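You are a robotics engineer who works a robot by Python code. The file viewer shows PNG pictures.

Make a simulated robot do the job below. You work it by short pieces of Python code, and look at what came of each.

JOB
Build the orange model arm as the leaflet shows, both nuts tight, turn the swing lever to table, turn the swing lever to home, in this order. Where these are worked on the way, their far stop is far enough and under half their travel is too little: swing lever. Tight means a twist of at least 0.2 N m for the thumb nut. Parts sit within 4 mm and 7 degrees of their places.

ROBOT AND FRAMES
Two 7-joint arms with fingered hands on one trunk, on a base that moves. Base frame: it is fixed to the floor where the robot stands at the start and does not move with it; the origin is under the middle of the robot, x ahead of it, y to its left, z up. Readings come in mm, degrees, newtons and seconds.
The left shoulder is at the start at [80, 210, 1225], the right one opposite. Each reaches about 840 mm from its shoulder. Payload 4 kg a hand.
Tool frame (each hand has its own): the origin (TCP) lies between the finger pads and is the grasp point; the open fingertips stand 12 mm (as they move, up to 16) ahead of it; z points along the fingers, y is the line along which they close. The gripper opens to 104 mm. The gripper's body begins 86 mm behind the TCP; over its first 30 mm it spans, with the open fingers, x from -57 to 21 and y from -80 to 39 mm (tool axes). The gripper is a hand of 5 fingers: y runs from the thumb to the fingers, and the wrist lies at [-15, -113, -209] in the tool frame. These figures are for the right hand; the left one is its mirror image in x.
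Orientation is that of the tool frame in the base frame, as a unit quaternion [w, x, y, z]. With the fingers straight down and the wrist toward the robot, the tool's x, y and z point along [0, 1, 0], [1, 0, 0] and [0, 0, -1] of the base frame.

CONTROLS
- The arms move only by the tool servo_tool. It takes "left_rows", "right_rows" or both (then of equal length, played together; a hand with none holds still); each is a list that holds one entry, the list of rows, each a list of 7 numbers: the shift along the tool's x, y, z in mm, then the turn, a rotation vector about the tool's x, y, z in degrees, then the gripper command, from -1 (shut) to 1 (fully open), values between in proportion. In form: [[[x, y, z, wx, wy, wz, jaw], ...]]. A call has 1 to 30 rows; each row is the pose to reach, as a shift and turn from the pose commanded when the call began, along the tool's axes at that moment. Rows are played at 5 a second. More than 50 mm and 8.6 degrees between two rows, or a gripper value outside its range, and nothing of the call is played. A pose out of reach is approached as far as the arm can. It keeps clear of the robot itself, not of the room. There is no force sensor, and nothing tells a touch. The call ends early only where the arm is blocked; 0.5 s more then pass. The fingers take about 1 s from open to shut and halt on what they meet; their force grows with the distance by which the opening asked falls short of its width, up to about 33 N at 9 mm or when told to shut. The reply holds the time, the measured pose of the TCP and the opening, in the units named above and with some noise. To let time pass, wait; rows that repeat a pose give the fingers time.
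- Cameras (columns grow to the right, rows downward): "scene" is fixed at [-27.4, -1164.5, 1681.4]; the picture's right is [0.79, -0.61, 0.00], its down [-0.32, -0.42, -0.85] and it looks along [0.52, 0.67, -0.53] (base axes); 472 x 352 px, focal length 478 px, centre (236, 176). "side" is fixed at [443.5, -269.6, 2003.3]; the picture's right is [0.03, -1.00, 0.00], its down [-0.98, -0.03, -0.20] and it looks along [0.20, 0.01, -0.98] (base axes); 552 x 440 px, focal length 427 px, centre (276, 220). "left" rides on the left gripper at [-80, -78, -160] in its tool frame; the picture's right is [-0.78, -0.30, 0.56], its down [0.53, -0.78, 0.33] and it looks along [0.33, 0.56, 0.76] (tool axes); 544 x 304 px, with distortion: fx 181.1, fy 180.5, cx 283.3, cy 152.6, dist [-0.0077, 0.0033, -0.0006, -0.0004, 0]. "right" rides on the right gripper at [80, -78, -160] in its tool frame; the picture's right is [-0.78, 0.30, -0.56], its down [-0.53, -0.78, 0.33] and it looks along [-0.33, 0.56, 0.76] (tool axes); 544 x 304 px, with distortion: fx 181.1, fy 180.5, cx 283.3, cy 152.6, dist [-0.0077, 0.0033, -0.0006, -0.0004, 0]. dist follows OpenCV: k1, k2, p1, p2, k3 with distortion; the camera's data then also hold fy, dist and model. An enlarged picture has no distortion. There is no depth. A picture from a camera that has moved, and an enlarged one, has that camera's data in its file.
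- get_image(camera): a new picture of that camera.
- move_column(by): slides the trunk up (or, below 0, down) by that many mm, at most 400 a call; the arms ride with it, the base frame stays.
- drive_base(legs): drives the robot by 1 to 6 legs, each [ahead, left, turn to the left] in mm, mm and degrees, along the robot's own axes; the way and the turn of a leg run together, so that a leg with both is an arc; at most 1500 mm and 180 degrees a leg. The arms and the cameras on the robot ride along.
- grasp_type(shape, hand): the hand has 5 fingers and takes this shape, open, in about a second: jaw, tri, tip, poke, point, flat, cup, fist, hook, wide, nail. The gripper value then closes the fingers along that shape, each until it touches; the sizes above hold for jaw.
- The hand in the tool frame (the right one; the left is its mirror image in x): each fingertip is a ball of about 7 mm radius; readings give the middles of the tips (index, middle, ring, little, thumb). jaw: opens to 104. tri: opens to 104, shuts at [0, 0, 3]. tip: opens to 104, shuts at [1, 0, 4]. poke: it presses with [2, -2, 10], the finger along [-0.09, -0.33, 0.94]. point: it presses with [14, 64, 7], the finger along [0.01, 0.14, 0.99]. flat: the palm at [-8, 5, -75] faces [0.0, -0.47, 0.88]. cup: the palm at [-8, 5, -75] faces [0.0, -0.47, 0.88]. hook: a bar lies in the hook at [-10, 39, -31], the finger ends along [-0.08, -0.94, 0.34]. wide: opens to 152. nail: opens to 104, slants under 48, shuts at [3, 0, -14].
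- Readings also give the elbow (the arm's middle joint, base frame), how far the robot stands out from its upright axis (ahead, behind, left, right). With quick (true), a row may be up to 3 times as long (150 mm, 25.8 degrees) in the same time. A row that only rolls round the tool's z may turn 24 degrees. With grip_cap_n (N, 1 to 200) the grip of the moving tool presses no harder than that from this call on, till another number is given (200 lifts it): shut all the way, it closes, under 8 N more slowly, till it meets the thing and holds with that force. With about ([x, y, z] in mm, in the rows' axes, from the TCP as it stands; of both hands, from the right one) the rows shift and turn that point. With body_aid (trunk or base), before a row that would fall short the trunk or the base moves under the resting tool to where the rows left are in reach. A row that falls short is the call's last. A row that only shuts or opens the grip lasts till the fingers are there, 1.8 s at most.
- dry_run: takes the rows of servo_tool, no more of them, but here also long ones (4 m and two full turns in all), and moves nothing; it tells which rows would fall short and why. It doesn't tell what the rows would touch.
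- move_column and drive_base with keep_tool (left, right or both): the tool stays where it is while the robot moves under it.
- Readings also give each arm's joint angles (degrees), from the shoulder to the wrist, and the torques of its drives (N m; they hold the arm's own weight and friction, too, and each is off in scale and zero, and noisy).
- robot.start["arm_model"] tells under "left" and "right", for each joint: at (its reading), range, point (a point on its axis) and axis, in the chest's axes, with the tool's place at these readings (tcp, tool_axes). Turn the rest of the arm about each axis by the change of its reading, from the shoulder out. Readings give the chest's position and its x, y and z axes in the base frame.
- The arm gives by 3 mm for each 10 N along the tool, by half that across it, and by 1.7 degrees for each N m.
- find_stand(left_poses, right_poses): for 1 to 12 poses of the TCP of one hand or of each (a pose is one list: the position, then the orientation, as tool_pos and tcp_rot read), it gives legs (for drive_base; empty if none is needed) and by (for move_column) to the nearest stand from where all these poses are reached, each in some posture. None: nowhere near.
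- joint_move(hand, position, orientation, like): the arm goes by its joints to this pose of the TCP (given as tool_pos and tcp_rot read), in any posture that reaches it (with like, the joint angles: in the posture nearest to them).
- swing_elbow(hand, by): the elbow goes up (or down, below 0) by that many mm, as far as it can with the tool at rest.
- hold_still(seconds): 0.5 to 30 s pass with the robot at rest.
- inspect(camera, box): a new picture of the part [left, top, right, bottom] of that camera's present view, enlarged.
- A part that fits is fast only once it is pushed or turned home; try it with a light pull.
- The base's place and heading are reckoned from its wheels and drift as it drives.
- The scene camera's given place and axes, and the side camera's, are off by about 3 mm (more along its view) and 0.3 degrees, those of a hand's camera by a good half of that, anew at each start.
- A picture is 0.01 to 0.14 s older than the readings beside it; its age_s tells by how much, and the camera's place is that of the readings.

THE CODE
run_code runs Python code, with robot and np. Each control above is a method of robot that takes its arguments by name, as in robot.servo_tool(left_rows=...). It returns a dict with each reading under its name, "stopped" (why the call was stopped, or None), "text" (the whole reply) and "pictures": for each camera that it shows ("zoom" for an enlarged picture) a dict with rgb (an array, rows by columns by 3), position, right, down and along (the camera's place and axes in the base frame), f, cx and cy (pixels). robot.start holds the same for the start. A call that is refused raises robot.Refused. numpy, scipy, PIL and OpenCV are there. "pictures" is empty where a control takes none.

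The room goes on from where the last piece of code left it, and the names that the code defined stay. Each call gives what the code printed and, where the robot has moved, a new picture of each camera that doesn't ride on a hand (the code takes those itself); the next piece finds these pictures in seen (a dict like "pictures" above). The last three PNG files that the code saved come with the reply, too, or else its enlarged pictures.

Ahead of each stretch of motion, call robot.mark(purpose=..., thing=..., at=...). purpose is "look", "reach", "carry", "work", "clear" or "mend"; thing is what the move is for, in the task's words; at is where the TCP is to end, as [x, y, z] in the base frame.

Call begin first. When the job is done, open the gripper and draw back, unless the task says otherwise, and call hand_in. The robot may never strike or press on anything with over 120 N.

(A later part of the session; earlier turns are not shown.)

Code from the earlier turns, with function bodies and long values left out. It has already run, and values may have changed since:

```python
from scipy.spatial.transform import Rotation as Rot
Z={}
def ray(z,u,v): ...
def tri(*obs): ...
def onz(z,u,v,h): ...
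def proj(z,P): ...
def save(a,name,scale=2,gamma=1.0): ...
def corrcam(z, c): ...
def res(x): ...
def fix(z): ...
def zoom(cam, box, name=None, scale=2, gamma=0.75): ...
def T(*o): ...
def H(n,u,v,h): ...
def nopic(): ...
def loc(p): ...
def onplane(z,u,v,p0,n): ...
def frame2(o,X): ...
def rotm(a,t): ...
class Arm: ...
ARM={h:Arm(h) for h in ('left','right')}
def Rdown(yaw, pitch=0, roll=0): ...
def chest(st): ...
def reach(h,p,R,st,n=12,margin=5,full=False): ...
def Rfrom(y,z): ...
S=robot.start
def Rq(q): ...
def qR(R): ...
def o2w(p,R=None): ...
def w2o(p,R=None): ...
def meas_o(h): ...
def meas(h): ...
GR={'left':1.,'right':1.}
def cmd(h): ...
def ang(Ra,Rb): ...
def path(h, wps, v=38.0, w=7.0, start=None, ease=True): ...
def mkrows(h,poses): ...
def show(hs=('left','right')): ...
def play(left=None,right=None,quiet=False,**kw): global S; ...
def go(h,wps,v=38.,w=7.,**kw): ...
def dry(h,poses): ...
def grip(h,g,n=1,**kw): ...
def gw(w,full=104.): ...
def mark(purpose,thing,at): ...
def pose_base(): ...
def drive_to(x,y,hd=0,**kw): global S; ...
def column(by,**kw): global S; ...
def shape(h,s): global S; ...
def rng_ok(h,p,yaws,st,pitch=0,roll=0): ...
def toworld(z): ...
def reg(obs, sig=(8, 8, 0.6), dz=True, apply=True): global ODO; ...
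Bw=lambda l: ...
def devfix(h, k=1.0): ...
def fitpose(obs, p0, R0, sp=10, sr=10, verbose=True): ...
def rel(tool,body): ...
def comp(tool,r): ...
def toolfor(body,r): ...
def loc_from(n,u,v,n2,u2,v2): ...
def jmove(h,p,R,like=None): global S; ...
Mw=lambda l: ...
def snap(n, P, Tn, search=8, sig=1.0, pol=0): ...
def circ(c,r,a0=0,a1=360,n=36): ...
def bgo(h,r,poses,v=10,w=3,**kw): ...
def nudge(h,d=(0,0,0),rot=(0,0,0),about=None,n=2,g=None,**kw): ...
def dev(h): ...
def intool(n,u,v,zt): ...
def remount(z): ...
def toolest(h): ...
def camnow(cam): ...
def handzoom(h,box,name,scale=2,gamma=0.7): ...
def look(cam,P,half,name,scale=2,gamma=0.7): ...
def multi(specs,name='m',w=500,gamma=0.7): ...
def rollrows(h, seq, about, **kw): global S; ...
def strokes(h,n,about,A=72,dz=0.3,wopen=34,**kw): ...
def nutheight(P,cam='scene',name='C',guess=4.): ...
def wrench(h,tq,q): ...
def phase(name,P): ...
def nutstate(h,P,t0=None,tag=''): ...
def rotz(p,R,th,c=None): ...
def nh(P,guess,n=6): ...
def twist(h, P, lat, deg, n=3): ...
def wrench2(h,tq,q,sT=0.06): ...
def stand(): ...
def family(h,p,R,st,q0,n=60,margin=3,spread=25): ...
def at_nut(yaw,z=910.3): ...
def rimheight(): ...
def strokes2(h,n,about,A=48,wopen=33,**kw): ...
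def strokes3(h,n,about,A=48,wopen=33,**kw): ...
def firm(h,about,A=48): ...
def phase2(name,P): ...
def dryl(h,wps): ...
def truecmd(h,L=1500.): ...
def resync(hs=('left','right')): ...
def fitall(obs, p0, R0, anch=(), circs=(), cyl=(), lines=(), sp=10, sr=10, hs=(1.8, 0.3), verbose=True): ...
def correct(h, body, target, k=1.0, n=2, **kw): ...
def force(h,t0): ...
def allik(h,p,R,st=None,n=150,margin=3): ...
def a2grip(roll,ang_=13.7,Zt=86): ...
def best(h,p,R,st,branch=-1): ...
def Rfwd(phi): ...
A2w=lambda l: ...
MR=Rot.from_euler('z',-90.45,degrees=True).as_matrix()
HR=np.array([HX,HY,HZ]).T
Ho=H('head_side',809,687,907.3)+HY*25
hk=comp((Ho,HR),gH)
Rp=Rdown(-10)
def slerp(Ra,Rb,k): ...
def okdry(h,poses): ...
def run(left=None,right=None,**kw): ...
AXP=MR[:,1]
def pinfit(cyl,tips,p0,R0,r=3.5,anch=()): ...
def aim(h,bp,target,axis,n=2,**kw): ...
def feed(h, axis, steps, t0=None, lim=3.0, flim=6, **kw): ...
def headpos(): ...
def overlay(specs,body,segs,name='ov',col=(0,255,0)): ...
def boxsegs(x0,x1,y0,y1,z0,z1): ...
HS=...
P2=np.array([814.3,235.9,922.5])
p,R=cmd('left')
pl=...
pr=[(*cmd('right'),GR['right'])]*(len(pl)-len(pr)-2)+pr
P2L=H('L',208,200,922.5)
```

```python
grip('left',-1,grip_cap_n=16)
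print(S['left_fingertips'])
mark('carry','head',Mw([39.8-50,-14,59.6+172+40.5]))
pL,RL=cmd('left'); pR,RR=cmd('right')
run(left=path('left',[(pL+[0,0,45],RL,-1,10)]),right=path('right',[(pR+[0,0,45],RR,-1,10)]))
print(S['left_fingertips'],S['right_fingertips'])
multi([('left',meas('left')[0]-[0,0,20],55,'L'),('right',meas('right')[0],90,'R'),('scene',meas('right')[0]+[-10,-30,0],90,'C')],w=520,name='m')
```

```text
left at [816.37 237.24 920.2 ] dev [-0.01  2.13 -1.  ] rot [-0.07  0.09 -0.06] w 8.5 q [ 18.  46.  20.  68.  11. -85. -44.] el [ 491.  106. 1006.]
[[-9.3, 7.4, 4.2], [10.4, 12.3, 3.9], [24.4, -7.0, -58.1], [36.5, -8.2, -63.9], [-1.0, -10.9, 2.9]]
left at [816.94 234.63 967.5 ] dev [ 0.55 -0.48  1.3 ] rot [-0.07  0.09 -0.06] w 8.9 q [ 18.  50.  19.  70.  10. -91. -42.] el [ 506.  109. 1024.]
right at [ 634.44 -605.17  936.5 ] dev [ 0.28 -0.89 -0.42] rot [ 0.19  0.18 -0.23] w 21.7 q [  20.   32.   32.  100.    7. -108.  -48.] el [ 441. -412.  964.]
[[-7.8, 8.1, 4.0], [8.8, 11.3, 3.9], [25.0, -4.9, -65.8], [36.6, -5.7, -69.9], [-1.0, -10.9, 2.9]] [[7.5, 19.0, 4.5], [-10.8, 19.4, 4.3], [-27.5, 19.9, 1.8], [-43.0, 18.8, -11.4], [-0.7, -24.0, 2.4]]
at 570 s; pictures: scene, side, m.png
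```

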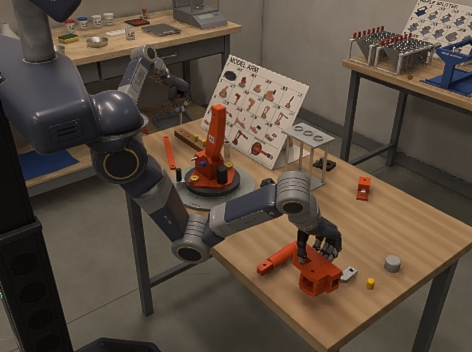

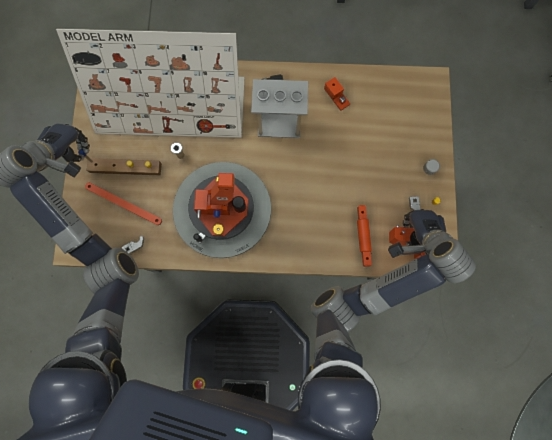

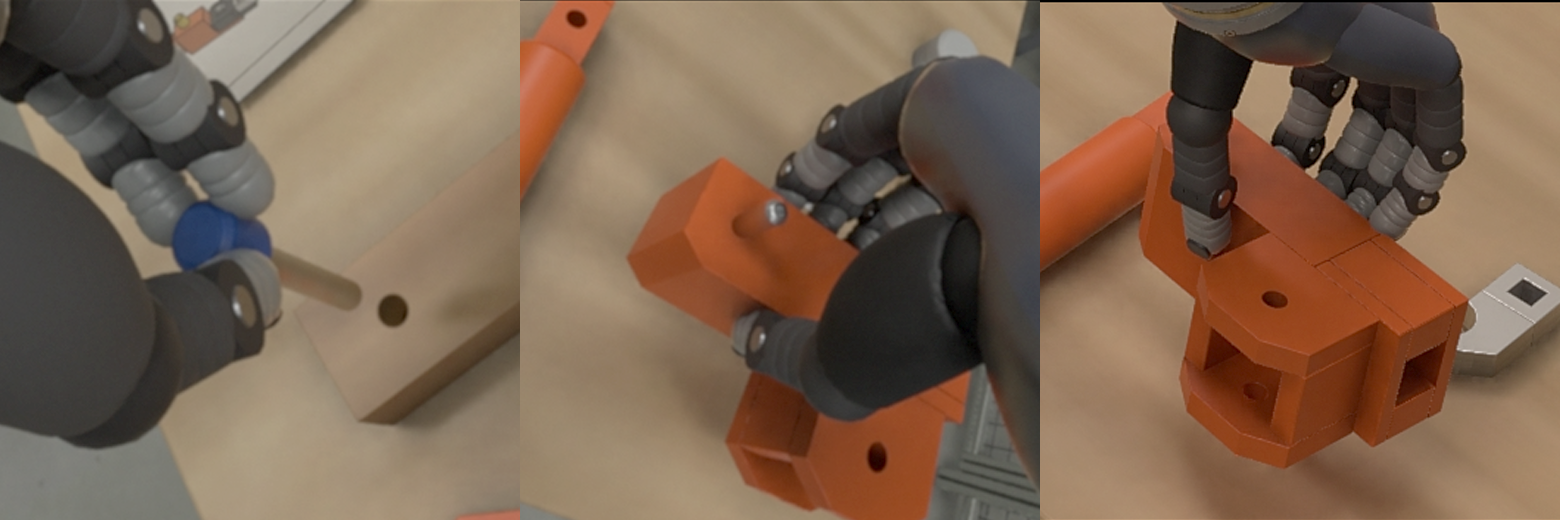

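```python
b0=comp(meas('right'),rel(hk,(Ho,HR)))
ob=[('C',[0,-25,0],1274,299),('C',[0,15,0],1254,391),('C',[34,-25,57],1468,299),('C',[34,-25,24],1399,336),('C',[34,25,24],1373,447),('C',[26,-25,24],1379,322),
    ('R',[0,-25,0],877,457),('R',[-90,-25,57],722,157),('R',[-74,-46,42.5],776,213)]
bH=fitall(ob,*b0)
rH=rel(meas('right'),bH); print(rH, np.degrees(Rot.from_matrix(rH[1]@rel(hk,(Ho,HR))[1].T).as_rotvec()))
overlay(['L','R','C'],bH,HS)
HF=(Mw([39.8+1.2,0,231.6]),MR)
tp,tR=toolfor(HF,rH); print(tp,tR)
p,R=cmd('right')
pr=path('right',[(np.array([630,-520,1070.]),slerp(R,tR,0.3),-1),(np.array([660,-300,1215.]),slerp(R,tR,0.8),-1),(tp+[0,-30,62],tR,-1),(tp+[0,0,52],tR,-1,15)],v=36,w=6)
print(len(pr),dry('right',pr)[:400])
print(dryl('right',[(x[0],x[1]) for x in pr[::2]]+[(tp,tR),(tp-[70,0,0],tR)]))
```

```text
fit shift [-5.17  0.21  0.46] rot [ 1.1  -2.54 -1.48] sd [1.24 0.96 1.5  0.7  0.66 0.59] 
 cams ['right'] [ 0.67 -0.1  -0.42 -0.1  -0.01  0.08] 
 res [ 0.   0.9  0.7  0.  -0.5  0.1 -0.3 -0.2 -0.1 -0.1  0.5 -0.3 -0.2  0.1 -0.2  0.3  1.2 -1.4]
(array([-49.81, -45.69,  14.13]), array([[-1.  ,  0.02, -0.02],
       [-0.02,  0.04,  1.  ],
       [ 0.02,  1.  , -0.04]])) [-2.54  1.27  1.34]
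[ 692.83 -107.35 1163.73] [[ 0.03  0.04  1.  ]
 [ 1.    0.02 -0.03]
 [-0.02  1.   -0.04]]
21 right hand would fall short: row 9, 10, 11, 12, 13, 14, 15, 16, 17, 18, 19, 20, 21 (row 9: the arm would meet the robot's body; short by 26.0 mm and 4.0 degrees; another posture of the arm reaches the last pose; with body_aid the robot looks for a place from which the rows are in reach)
right fingertips at the last pose, as now bent (base frame): [[699.0, -95.0, 1234.0], [698.0, -113.0, 1235.0], [
right hand would fall short: row 5, 6, 7, 8, 9, 10, 11, 12, 13 (row 5: the arm would meet the robot's body; short by 25.0 mm and 4.0 degrees; another posture of the arm reaches the last pose; with body_aid the robot looks for a place from which the rows are in reach)
at 570 s; pictures: scene, side, ov.png
```

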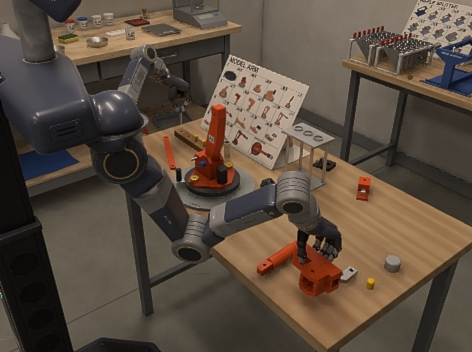

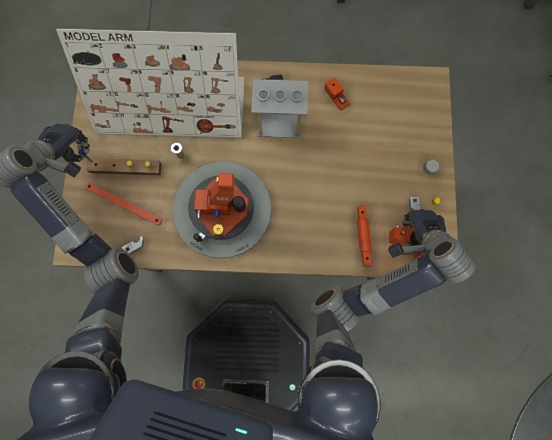

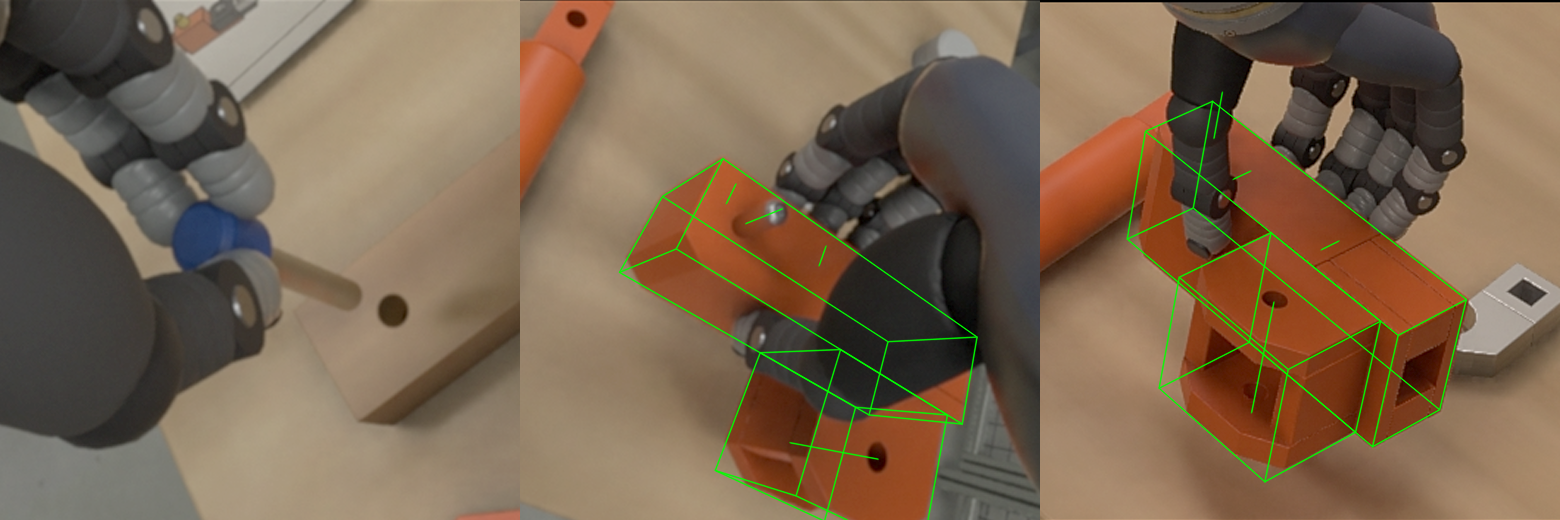

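```python
np.set_printoptions(linewidth=200)
print(np.degrees(ARM['right'].rng).T, stand())
o=allik('right',tp+[0,0,52],tR); o=o[np.lexsort((o[:,2],np.sign(o[:,5])))]; print(o[::max(1,len(o)//25)].round())
for wps in [[(np.array([690,-520,1070.]),slerp(R,tR,0.15),-1),(np.array([720,-300,1215.]),slerp(R,tR,0.5),-1),(tp+[0,-30,62],tR,-1),(tp+[0,0,52],tR,-1,15)],
            [(np.array([740,-560,1070.]),slerp(R,tR,0.4),-1),(np.array([760,-330,1215.]),slerp(R,tR,0.9),-1),(tp+[10,-30,62],tR,-1),(tp+[0,0,52],tR,-1,15)],
            [(np.array([700,-600,1100.]),slerp(R,tR,0.4),-1),(np.array([760,-480,1240.]),slerp(R,tR,0.9),-1),(tp+[10,-30,72],tR,-1),(tp+[0,0,52],tR,-1,15)]]:
    pr=path('right',wps,v=36,w=6); print(len(pr),dry('right',pr).split('\n')[0][:300])
```

```text
[[-107.  -66. -147.    2. -164. -115. -172.]
 [ 107.  124.  147.  147.  164.  115.  172.]] (np.float64(218.74844578217372), np.float64(-163.24132196975305), np.float64(-0.11072763386847806), 1228.6)
[[   1.   71. -102.  105.  -56. -108.   83.  583. -400. 1134.]
 [   2.   65.  -98.  105.  -61. -103.   80.  571. -405. 1105.]
 [   3.   51.  -87.  105.  -73.  -90.   74.  530. -406. 1040.]
 [  -3.   33.  -68.  105.  -87.  -71.   71.  455. -384.  973.]
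 [ -12.   25.  -54.  105.  -93.  -63.   71.  417. -366.  953.]
 [ -23.   20.  -38.  105.  -99.  -56.   72.  387. -349.  943.]
 [ -49.   17.   -7.  105. -107.  -48.   74.  346. -323.  936.]
 [ -70.   18.   18.  105. -114.  -42.   77.  319. -304.  937.]
 [ -95.   23.   50.  105. -129.  -33.   86.  275. -267.  949.]
 [-100.   26.   56.  105. -135.  -31.   90.  263. -257.  954.]
 [-100.   26.   56.  105. -135.  -30.   91.  262. -256.  955.]
 [-102.   28.   59.  105. -139.  -29.   93.  256. -250.  958.]
 [   2.   69. -101.  105.  123.  106.  -98.  580. -401. 1127.]
 [   2.   45.  -82.  105.  103.   84. -107.  510. -402. 1017.]
 [   2.   44.  -81.  105.  102.   83. -107.  505. -401. 1012.]
 [  -3.   33.  -68.  105.   94.   72. -109.  456. -384.  974.]
 [ -35.   18.  -23.  105.   77.   52. -107.  366. -337.  938.]
 [ -56.   17.    1.  105.   71.   46. -105.  337. -317.  936.]
 [ -93.   23.   47.  105.   53.   34.  -95.  279. -271.  947.]
 [ -99.   25.   55.  105.   46.   31.  -90.  265. -259.  953.]
 [-103.   92.  118.  105.  -86.   62.    0.  213.  -85. 1250.]
 [-103.   93.  119.  105.  -87.   64.    1.  217.  -85. 1257.]
 [ -95.  104.  131.  105.  -97.   77.   -0.  258.  -88. 1314.]
 [ -92.  107.  135.  105. -100.   81.   -1.  275.  -91. 1332.]
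 [ -90.  109.  137.  105. -102.   83.   -1.  284.  -94. 1340.]
 [ -88.  111.  140.  105. -104.   86.   -2.  294.  -97. 1348.]
 [ -85.  113.  144.  105. -107.   89.   -3.  311. -103. 1361.]]
23 every row is in reach
23 every row is in reach
28 every row is in reach
at 570 s; pictures: scene, side
```

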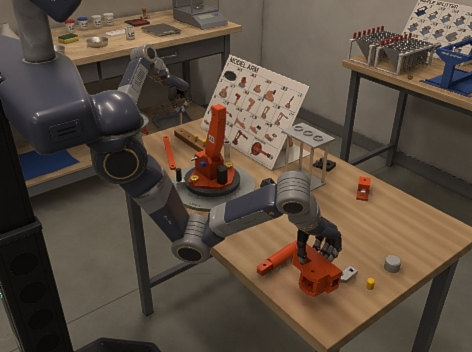

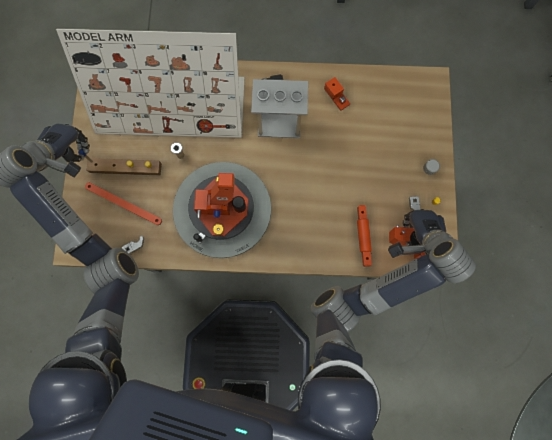

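```python
wps=[(np.array([700,-520,1070.]),slerp(R,tR,0.22),-1),(np.array([730,-310,1212.]),slerp(R,tR,0.68),-1),(tp+[3,-35,60],tR,-1),(tp+[0,0,50],tR,-1,15)]
pr=path('right',wps,v=36,w=6)
t_=dryl('right',[(x[0],x[1]) for x in pr]+[(tp,tR),(tp-[60,0,0],tR)]); print(len(pr),t_)
if t_.startswith('every'):
    mark('carry','head',tp)
    run(right=pr,grip_cap_n=200)
    print(S['right_fingertips'])
    c=HF[0]+[0,20,45]
    multi([('right',c,85,'R'),('side',c,85,'S'),('scene',c,85,'C')],w=600,name='m')
    b0=comp(meas('right'),rH); overlay(['R','S','C'],b0,HS)
```

```text
21 every row is in reach
right at [ 691.99 -107.43 1214.7 ] dev [-0.84 -0.08  0.97] rot [ 0.09  0.1  -0.01] w 21.8 q [ -57.   17.    2.  105. -110.  -46.   75.] el [ 338. -320.  938.]
[[4.5, 19.5, 4.0], [-10.8, 19.4, 4.3], [-27.7, 17.8, -0.2], [-44.5, 16.2, -12.7], [0.1, -23.6, 2.8]]
at 575 s; pictures: scene, side, m.png, ov.png
```

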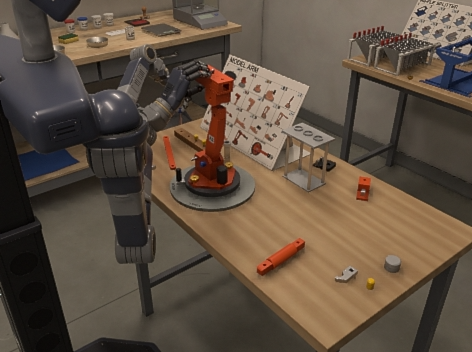

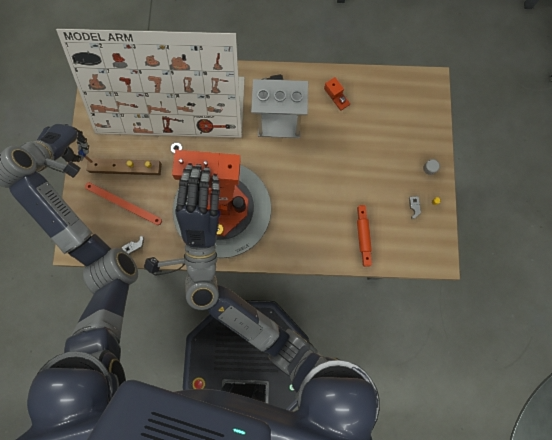

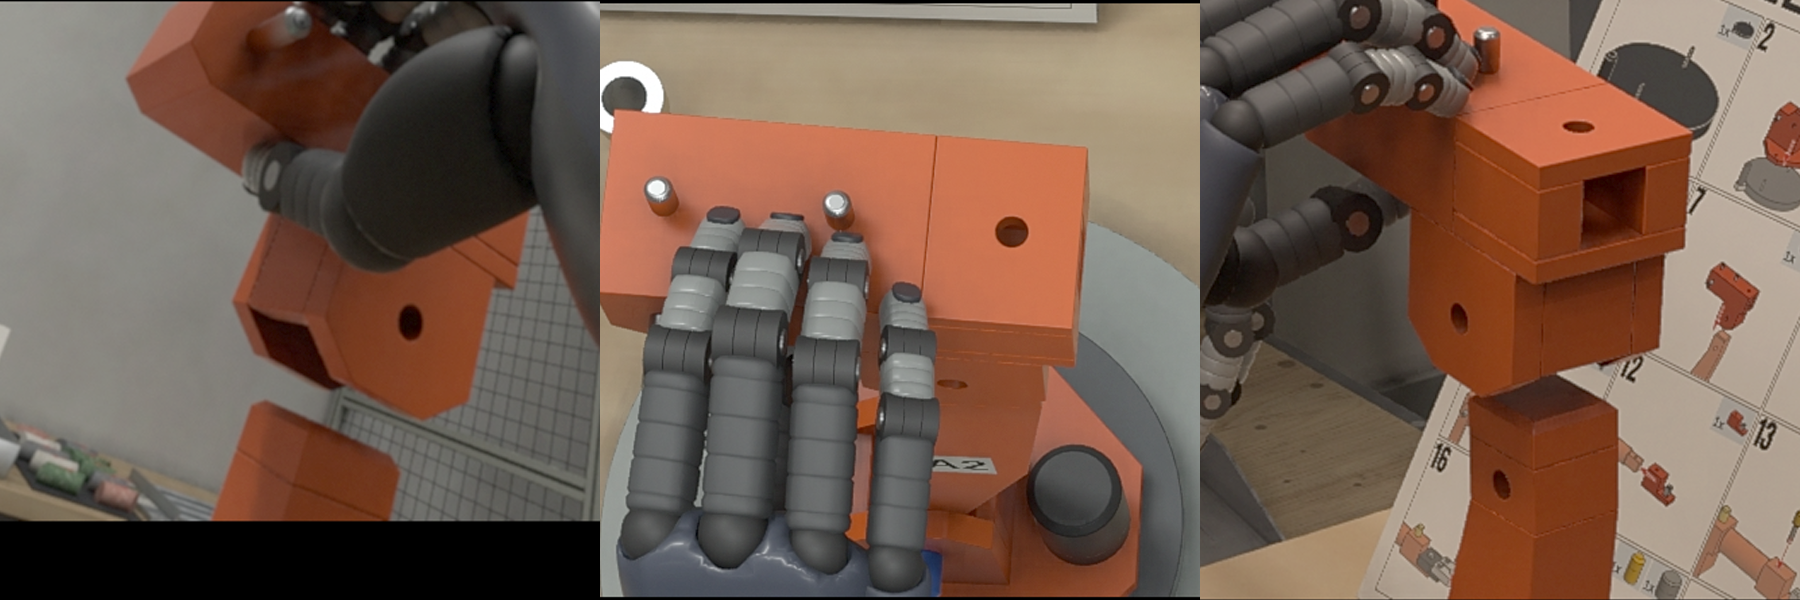

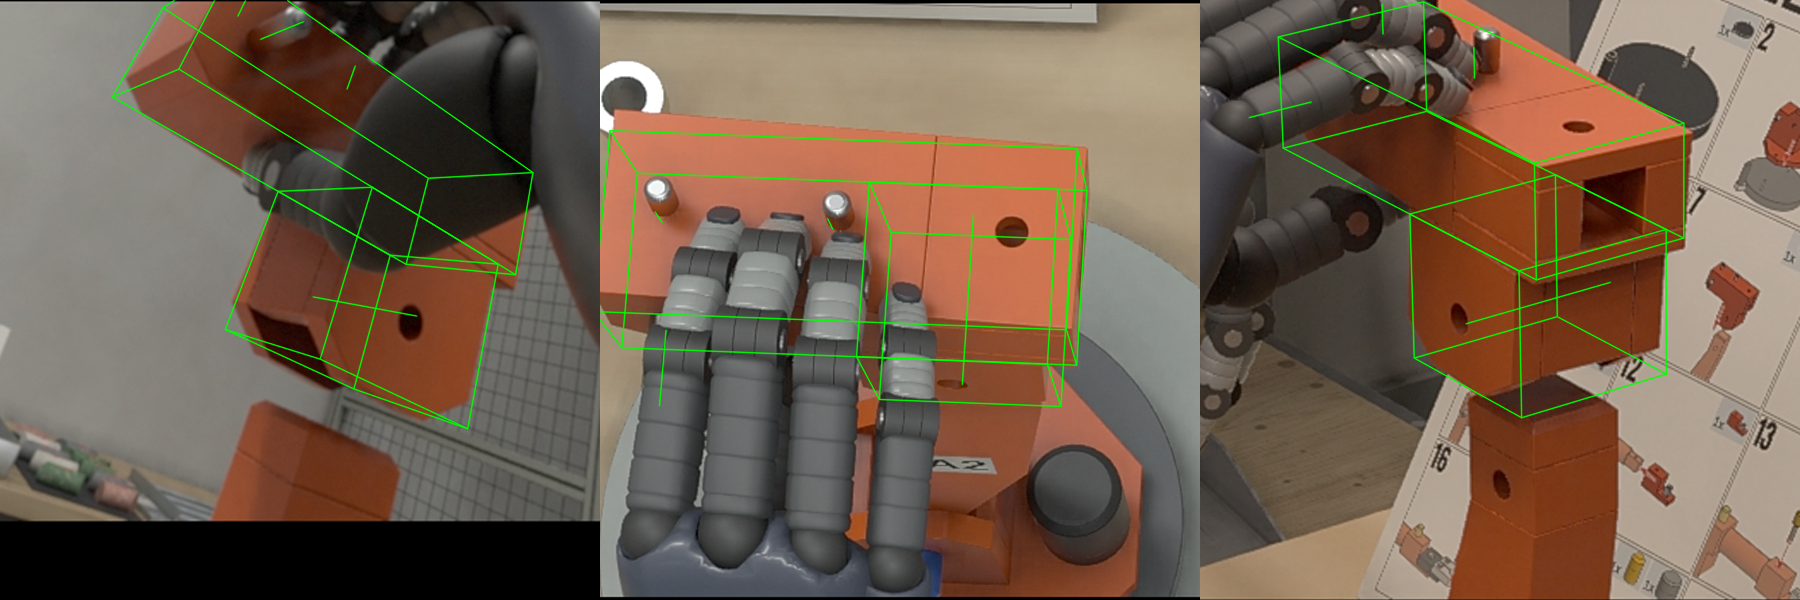

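```python
pts={'ftn':('S',1073,328,'C',1537,167),'ftf':('S',1088,148,'C',1691,130),'fbn':('S',1075,365,'C',1536,283),'yh':('S',1012,232,'C',1578,127),'hole':('S',952,384,'C',1460,318),'peg':('S',837,203,'C',1487,34)}
for k_,v_ in pts.items(): print(k_,T(*v_))
ob=[('S',[-90,25,57],616,110),('S',[34,25,57],1088,148),('S',[34,-25,57],1073,328),('S',[34,-25,24],1075,365),('S',[0,-25,0],952,384),
    ('C',[34,-25,57],1537,167),('C',[34,25,57],1691,130),('C',[34,-25,24],1536,283),('C',[34,25,24],1684,247),('C',[0,-25,0],1460,318),('R',[0,-25,0],411,323)]
bH=fitall(ob,*b0)
for k_,v_ in pts.items(): print(k_,bH[1].T@(T(*v_)[0]-bH[0]))
print('head',bH[0],np.degrees(Rot.from_matrix(bH[1]@MR.T).as_rotvec()))
print('A2 hole',onplane(Z['C'],1502,484,Mw([0,-14.75,0]),AXP),Mw([39.8,-14.75,231.6]))
multi([('right',HF[0]+[0,0,25],45,'R2'),('scene',HF[0]+[0,0,25],45,'C2')],w=750,name='m2')
```

```text
ftn (array([ 677.67, -193.88, 1225.91]), [0.44, 0.44])
ftf (array([ 727.89, -195.52, 1225.2 ]), [0.16, 0.16])
fbn (array([ 677.64, -191.83, 1192.35]), [0.04, 0.04])
yh (array([ 703.7 , -176.71, 1226.02]), [0.13, 0.13])
hole (array([ 677.45, -155.67, 1170.42]), [0.08, 0.08])
peg (array([ 705.59, -132.54, 1239.49]), [0.17, 0.17])
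fit shift [0.1  1.74 0.61] rot [ 3.67  1.52 -1.23] sd [0.35 0.38 0.39 0.49 0.41 0.28] 
 cams ['right'] [ 0.32 -2.79  0.85  0.19  0.02 -0.03] 
 res [ 0.1  0.2 -0.3  0.3 -0.2  0.  -0.2  0.3  0.5 -0.3  0.8  0.1  0.2  0.9 -0.4 -0.2  0.  -0.2  0.3 -0.3  0.  -0.1]
ftn [ 34.05 -25.49  57.38]
ftf [34.21 24.76 58.16]
fbn [ 34.19 -24.6   23.77]
yh [16.12  0.02 57.07]
hole [ -0.45 -25.17  -0.49]
peg [-28.86   0.27  67.65]
head [ 702.59 -156.87 1170.14] [ 3.76  1.62 -1.23]
A2 hole [ 688.68 -158.25 1118.03] [ 688.69 -157.28 1118.67]
at 575 s; pictures: m2.png
```

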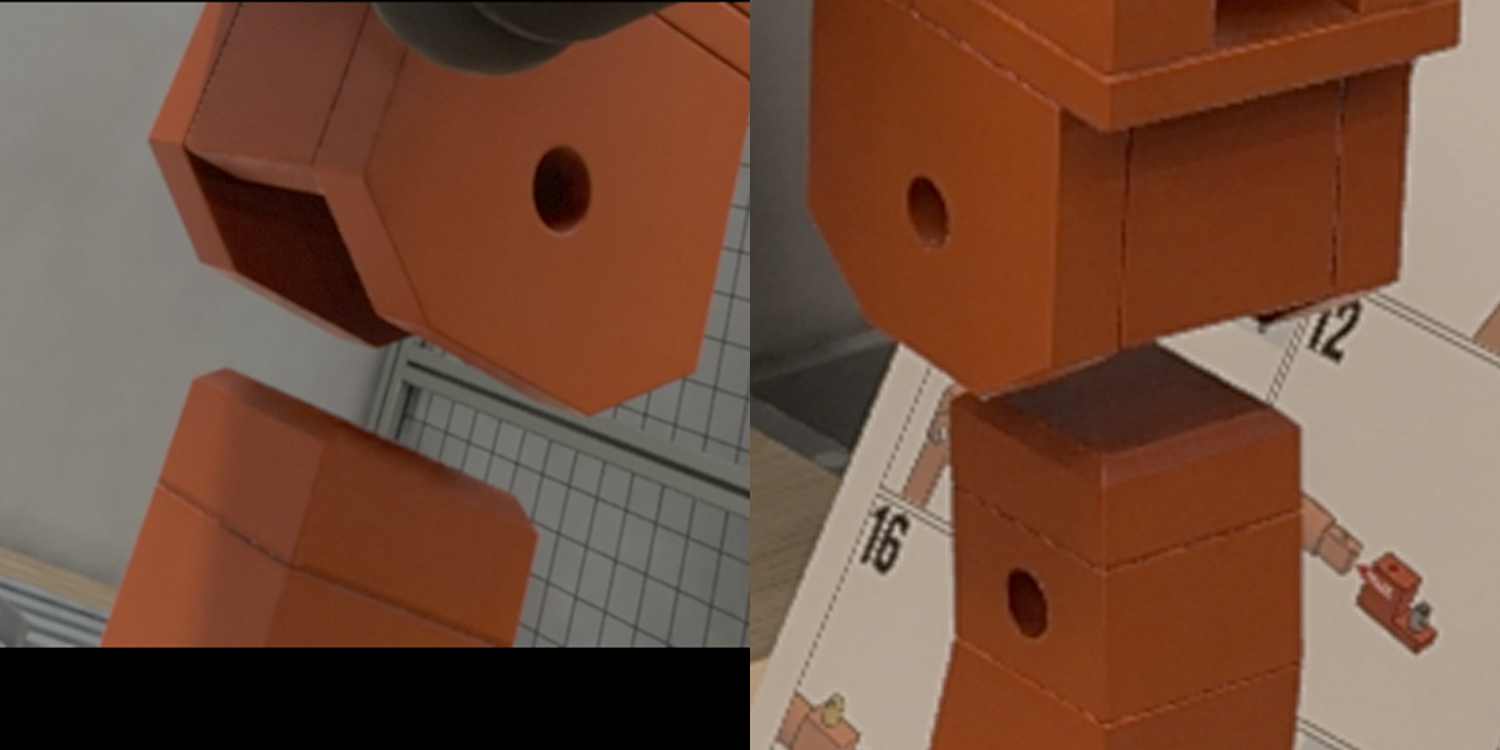

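```python
HF=(np.array([703.4,-158.3,1118.2]),MR)
rH=rel(meas('right'),bH)
correct('right',bH,(HF[0]+[0,0,44],MR),n=3)
c=HF[0]+[0,20,45]
multi([('right',c,85,'R'),('side',c,85,'S'),('scene',c,85,'C')],w=600,name='m')
b0=comp(meas('right'),rH); overlay(['R','S','C'],b0,HS); print(b0[0],S['right_fingertips'])
```

```text
right at [ 691.92 -104.93 1201.5 ] dev [ 0.56  1.35 -0.65] rot [-0.06 -0.01  0.12] w 21.8 q [ -55.   14.    1.  105. -114.  -42.   79.] el [ 330. -334.  934.]
[ 705.03 -156.99 1160.76] [[4.5, 19.5, 4.0], [-10.8, 19.4, 4.3], [-27.7, 17.8, -0.2], [-44.5, 16.2, -12.7], [0.1, -23.6, 2.8]]
at 576 s; pictures: scene, side, m.png, ov.png
```

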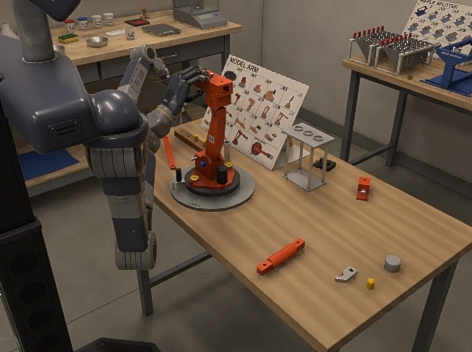

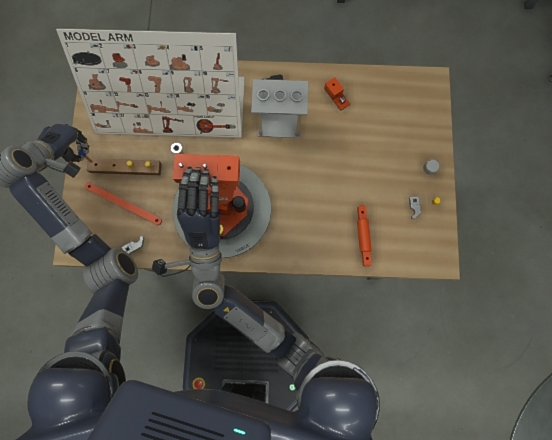

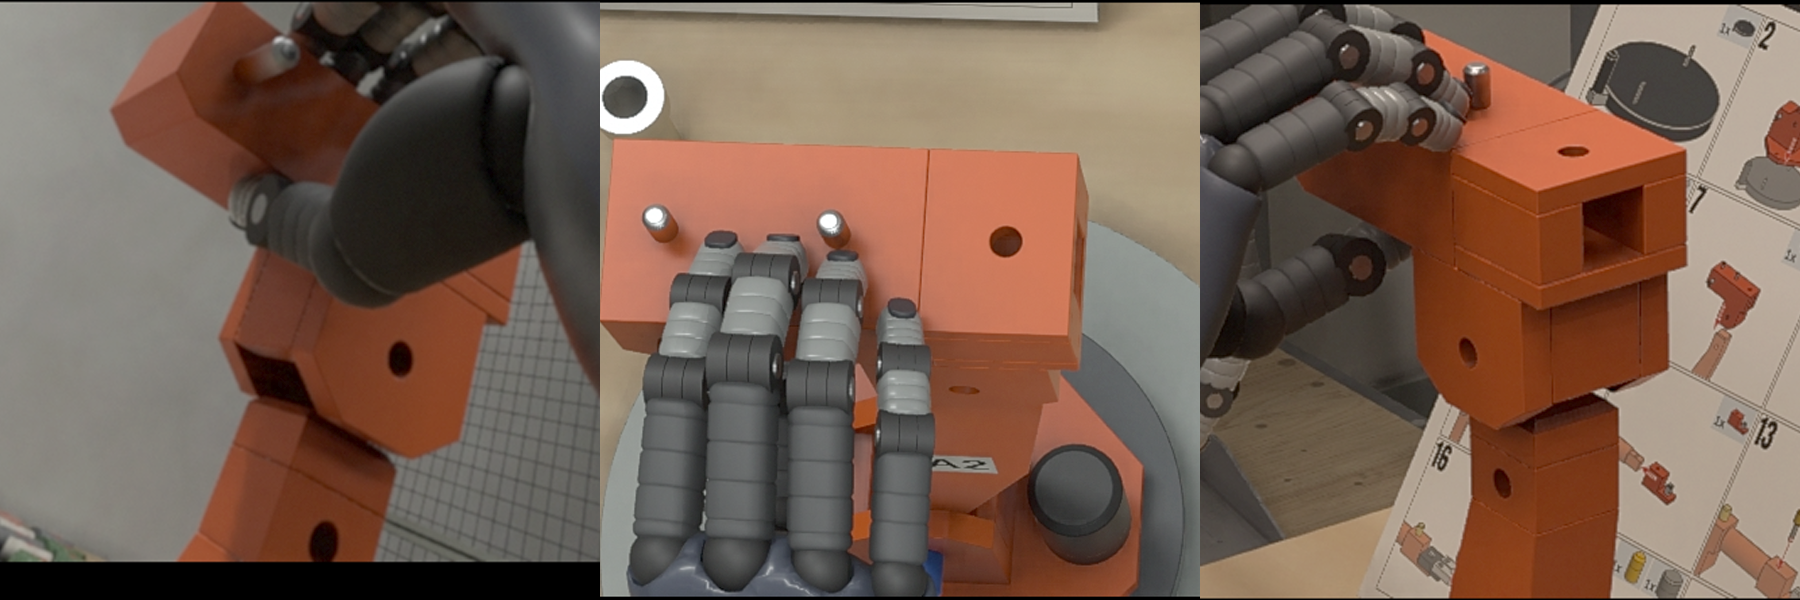

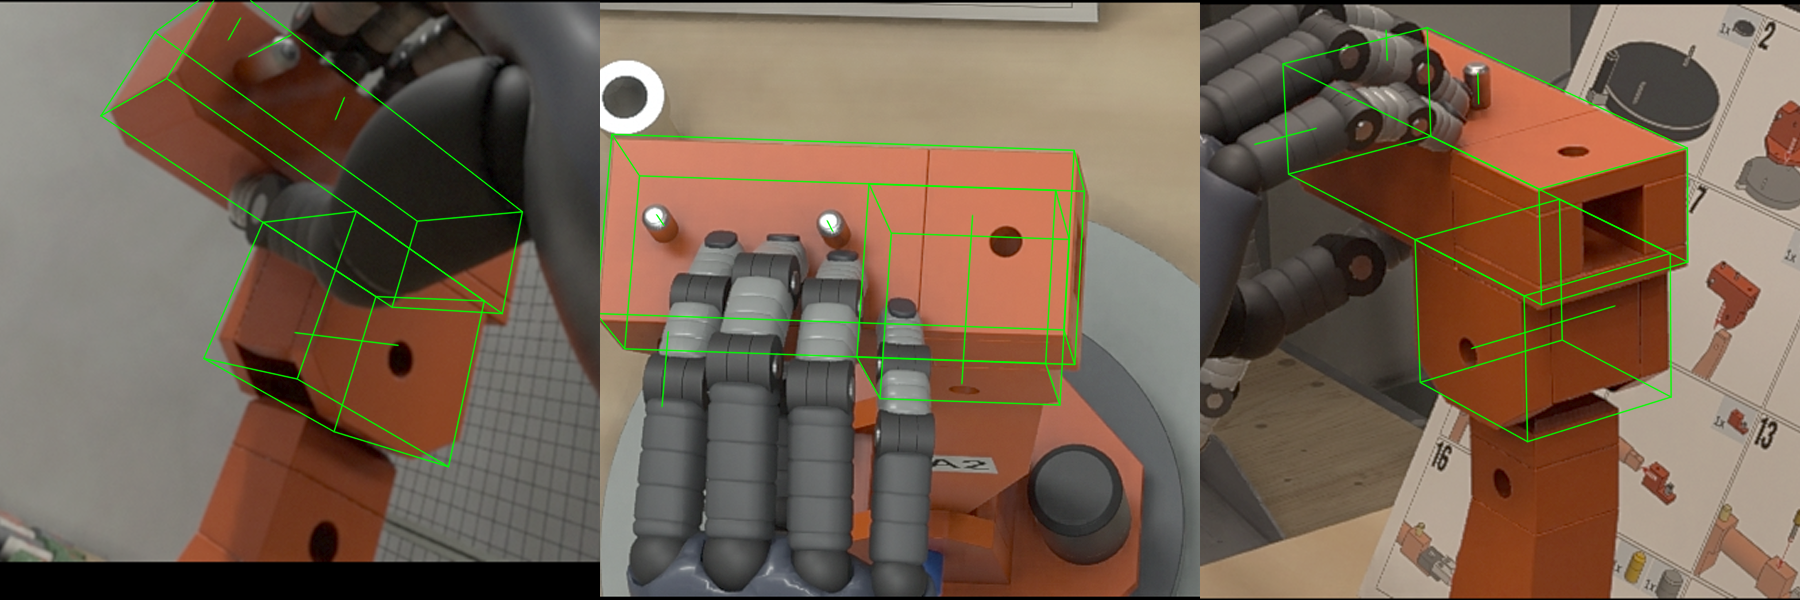

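```python
ob=[('S',[-90,25,57],613,140),('S',[34,25,57],1078,154),('S',[34,-25,57],1068,336),('S',[34,-25,24],1078,370),('S',[0,-25,0],964,390),
    ('C',[34,-25,57],1537,192),('C',[34,25,57],1686,151),('C',[34,-25,24],1540,308),('C',[34,25,24],1686,265),('C',[0,-25,0],1467,351)]
bH=fitall(ob,*b0); print('head',bH[0],np.degrees(Rot.from_matrix(bH[1]@MR.T).as_rotvec()))
e=bH[0]-HF[0]
if np.abs(e[:2]).max()<1.3:
    t0=np.array(S['right_joint torques'])
    print(feed('right',[0,0,-1],[10,10,12]))
    print(force('right',t0))
    multi([('right',c,85,'R'),('side',c,85,'S'),('scene',c,85,'C')],w=600,name='m')
```

```text
fit shift [-1.63 -0.57  0.01] rot [0.48 0.16 0.29] sd [0.29 0.3  0.3  0.37 0.34 0.24] 
 cams [] [] 
 res [ 0.3  0.1 -0.2  0.4  0.1 -0.3 -0.1 -0.1 -0.  -0.1  0.2  0.1 -0.1  0.1 -0.2 -0.1 -0.2  0.   0.3 -0.2]
head [ 703.4  -157.56 1160.77] [0.33 0.04 0.43]
fed 10 dev [ 0.24 -0.05 -0.15] force [ 0.27 -0.12 -0.1 ]
fed 10 dev [-0.16  0.06 -0.25] force [-2.27 -0.67 -0.96]
fed 12 dev [ 0.64 -0.25 -0.25] force [1.52 0.17 1.14]
True
[-0.49 -0.63  0.15]
at 579 s; pictures: scene, side, m.png
```

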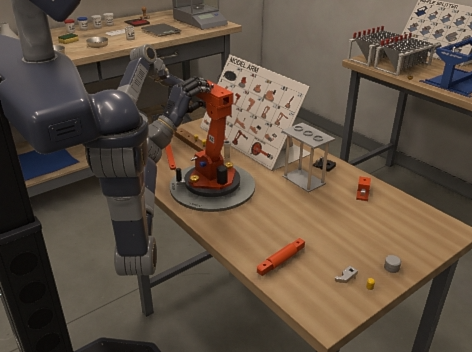

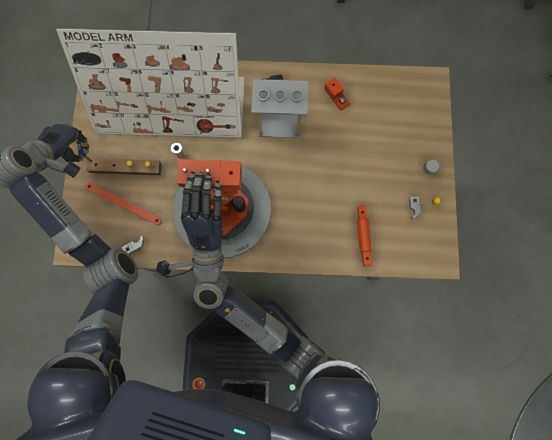

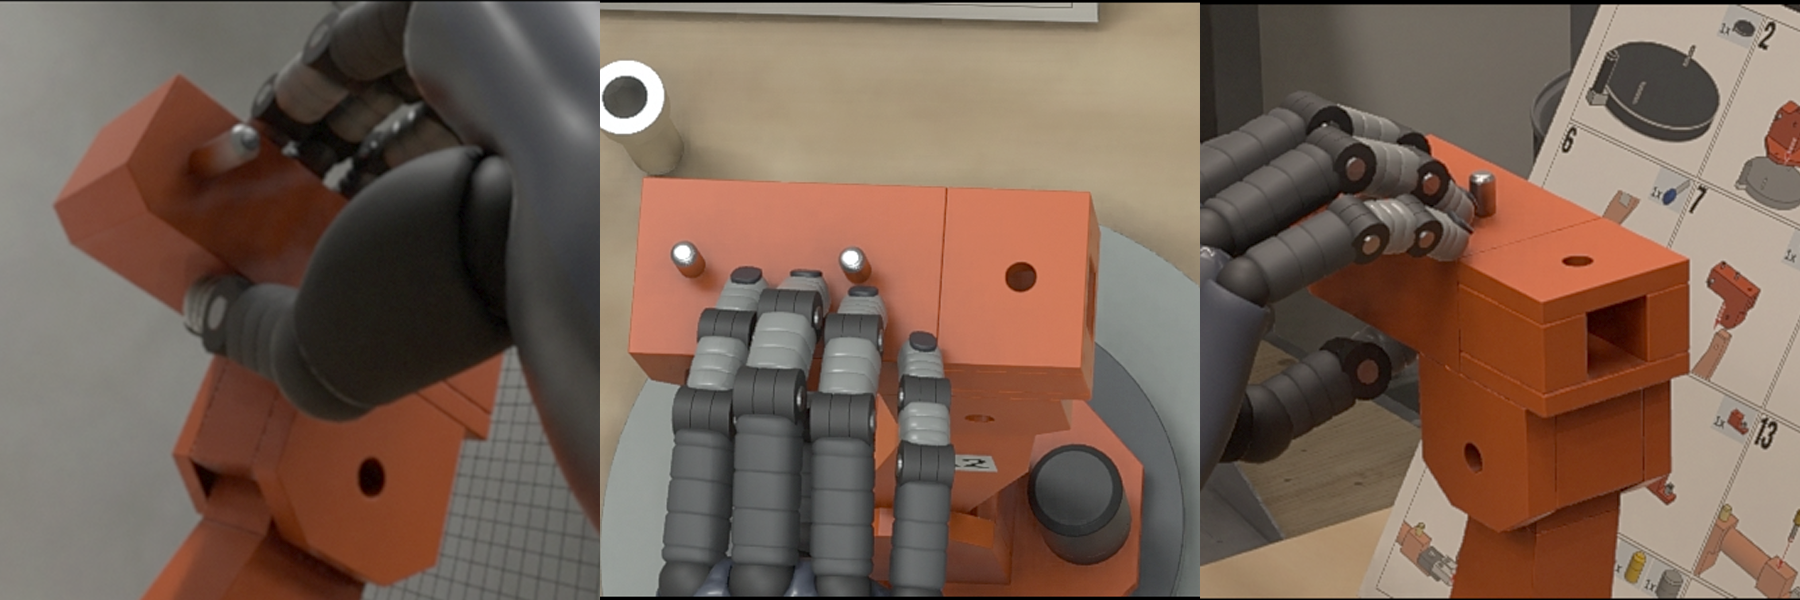

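```python
mark('work','head',cmd('right')[0]-[0,0,13])
t0=np.array(S['right_joint torques'])
nudge('right',[0,0,-9.5],n=3,quiet=True); print(dev('right'),force('right',t0))
nudge('right',[0,0,-4],n=2,quiet=True); print(dev('right'),force('right',t0))
c=HF[0]+[0,20,25]
multi([('right',c,85,'R'),('side',c,85,'S'),('scene',c,85,'C')],w=600,name='m'); overlay(['R','S','C'],HF,HS)
```

```text
[0.45 0.75 0.55] [-0.91 -0.86 -0.89]
[0.05 0.26 2.55] [-0.48 -0.62 -4.71]
at 581 s; pictures: scene, side, m.png, ov.png
```

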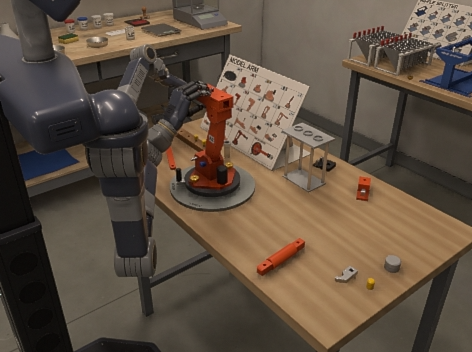

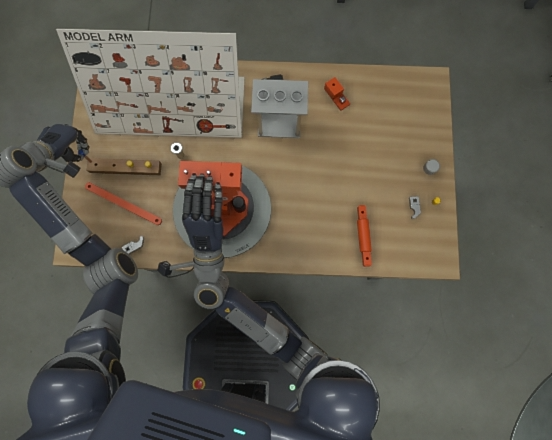

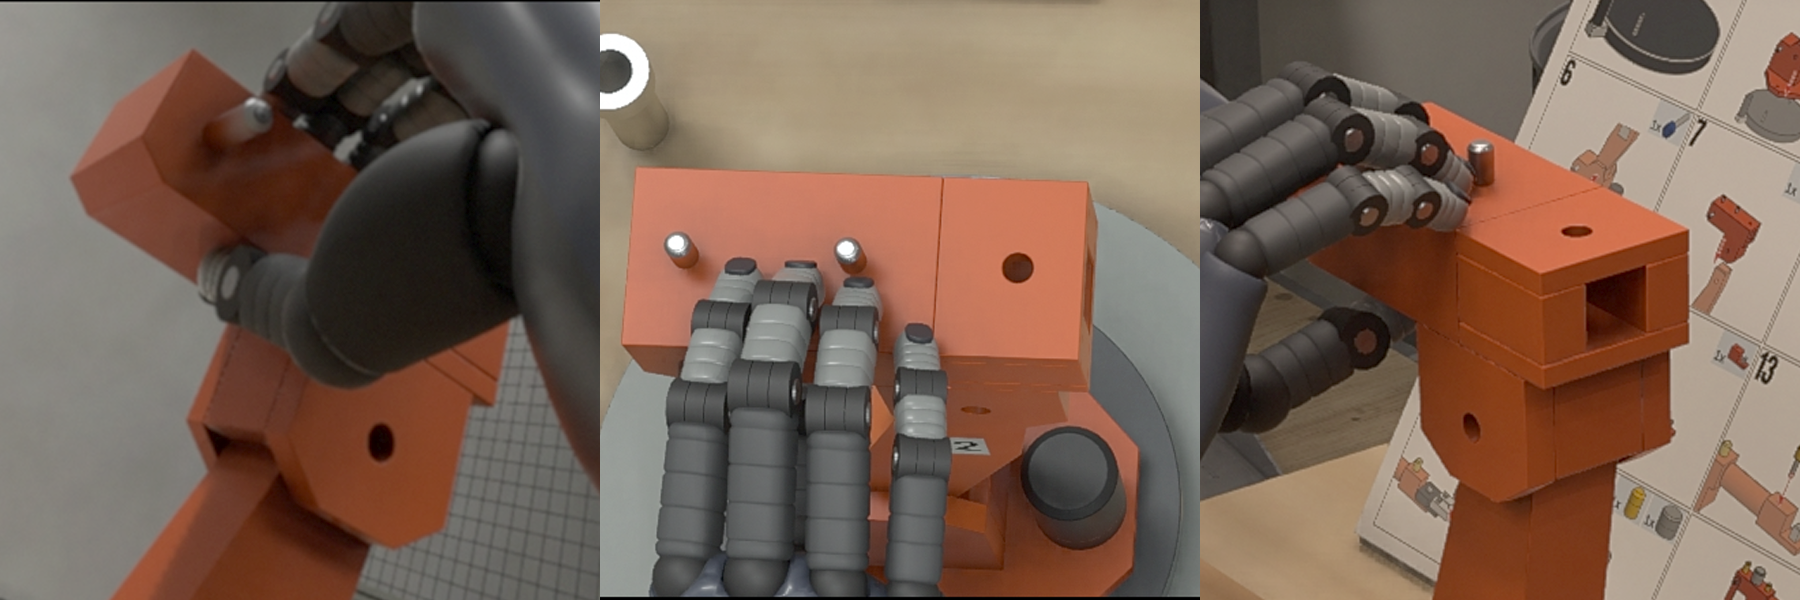

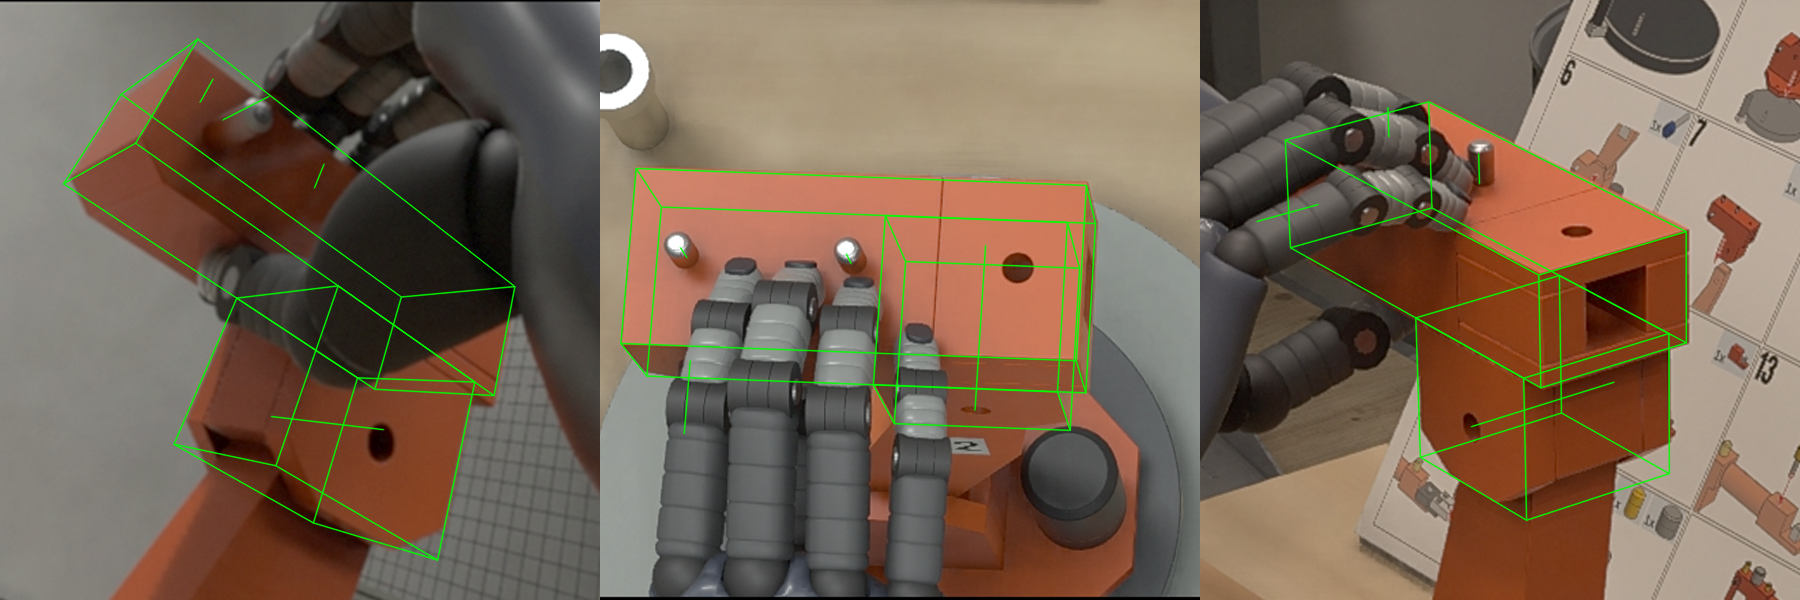

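```python
nudge('right',[0,0,-3],n=2,quiet=True); print(dev('right'),force('right',t0))
mark('clear','head',cmd('right')[0]+[-55,0,5])
p,R=cmd('right'); play(right=[(p+[0,0,4],R,-1),(p+[0,0,5],R,gw(36)),(p+[0,0,5],R,gw(52)),(p+[0,0,5],R,gw(52))])
FA=np.array([702.8,-500.7,866.3]); FB=np.array([577.6,-511.6,866.3]); FC=(FA+FB)/2
for yw in (-85,95):
    for zc in (1228,1430):
        print(yw,zc,best('right',FC,Rdown(yw),(218.7,-163.2,0,zc)))
for zc in (1228,1330,1430,1465):
  for yw in (0,180): print('place',zc,yw,best('right',[703,-222,1159],Rdown(yw),(218.7,-163.2,0,zc)),best('right',[703,-270,1159],Rdown(yw),(218.7,-163.2,0,zc)))
HOLE2=HF[0]-AXP*25
for ph in (-20,0,20,40): print(ph,best('left',HOLE2-AXP*15,Rfwd(ph),stand()),best('left',HOLE2-AXP*75,Rfwd(ph),stand()))
```

```text
[-1.67 -0.62  4.75] [ -1.31  -1.68 -10.71]
right at [ 690.31 -105.61 1158.3 ] dev [-1.05  0.67 -0.35] rot [-0.23 -0.06  0.18] w 51.6 q [ -53.    9.   -1.  100. -121.  -47.   90.] el [ 316. -351.  929.]
-85 1228 [  53.   83. -118.  101.   53.  -93.  142.  465. -622. 1202.]
-85 1430 [ -48.   16.   70.   68.  -54.  -64.   82.  336. -304. 1140.]
95 1228 [  69.   80. -110.   71.  126.  -74. -104.  387. -657. 1184.]
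95 1430 [  52.   57. -116.   32.  130.  -67. -129.  441. -586. 1273.]
place 1228 0 [  26.  100.  -68.  101.   68. -100.   70.  558. -520. 1272.] [  38.  103.  -69.  105.   74.  -93.   66.  521. -567. 1289.]
place 1228 180 None None
place 1330 0 [  29.   98.  -88.  107.   62.  -83.   81.  549. -535. 1373.] [  38.   89.  -81.  111.   58.  -87.   71.  522. -575. 1326.]
place 1330 180 [  -1.  107. -126.   42.  150. -111. -143.  583. -385. 1430.] [   4.  112. -135.   48.  156. -109. -151.  571. -405. 1455.]
place 1430 0 [  28.   86. -101.  107.   46.  -76.   87.  554. -532. 1415.] [  38.   86. -102.  110.   45.  -72.   82.  522. -574. 1416.]
place 1430 180 [  -2.   97. -131.   41.  148. -101. -147.  595. -377. 1481.] [   4.  100. -135.   47.  149. -100. -152.  590. -405. 1498.]
place 1465 0 [  28.   81. -105.  105.   40.  -74.   88.  552. -530. 1425.] [  40.   76. -102.  108.   36.  -73.   79.  512. -574. 1397.]
place 1465 180 [  -3.   93. -133.   39.  147.  -99. -149.  598. -370. 1495.] [   4.   94. -132.   45.  144.  -98. -152.  595. -408. 1503.]
-20 [  15.    4.  -74.  100. -119.  -71.  114.  308.   68.  930.] [  34.   15. -113.  105. -111.  -91.  103.  362.  110.  942.]
0 [  44.   22. -113.  105. -107.  -72.   96.  372.  142.  954.] [  32.   34. -124.  111. -100.  -96.   86.  440.  154.  987.]
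20 [  32.   52. -123.  112.  -83.  -89.   79.  498.  190. 1055.] [  32.   47. -131.  117.  -90.  -95.   70.  486.  181. 1036.]
40 [  61.   34. -124.  119.  -93.  -48.   60.  371.  211.  988.] [  46.   48. -135.  125.  -88.  -76.   54.  451.  222. 1038.]
at 583 s; pictures: scene, side
```

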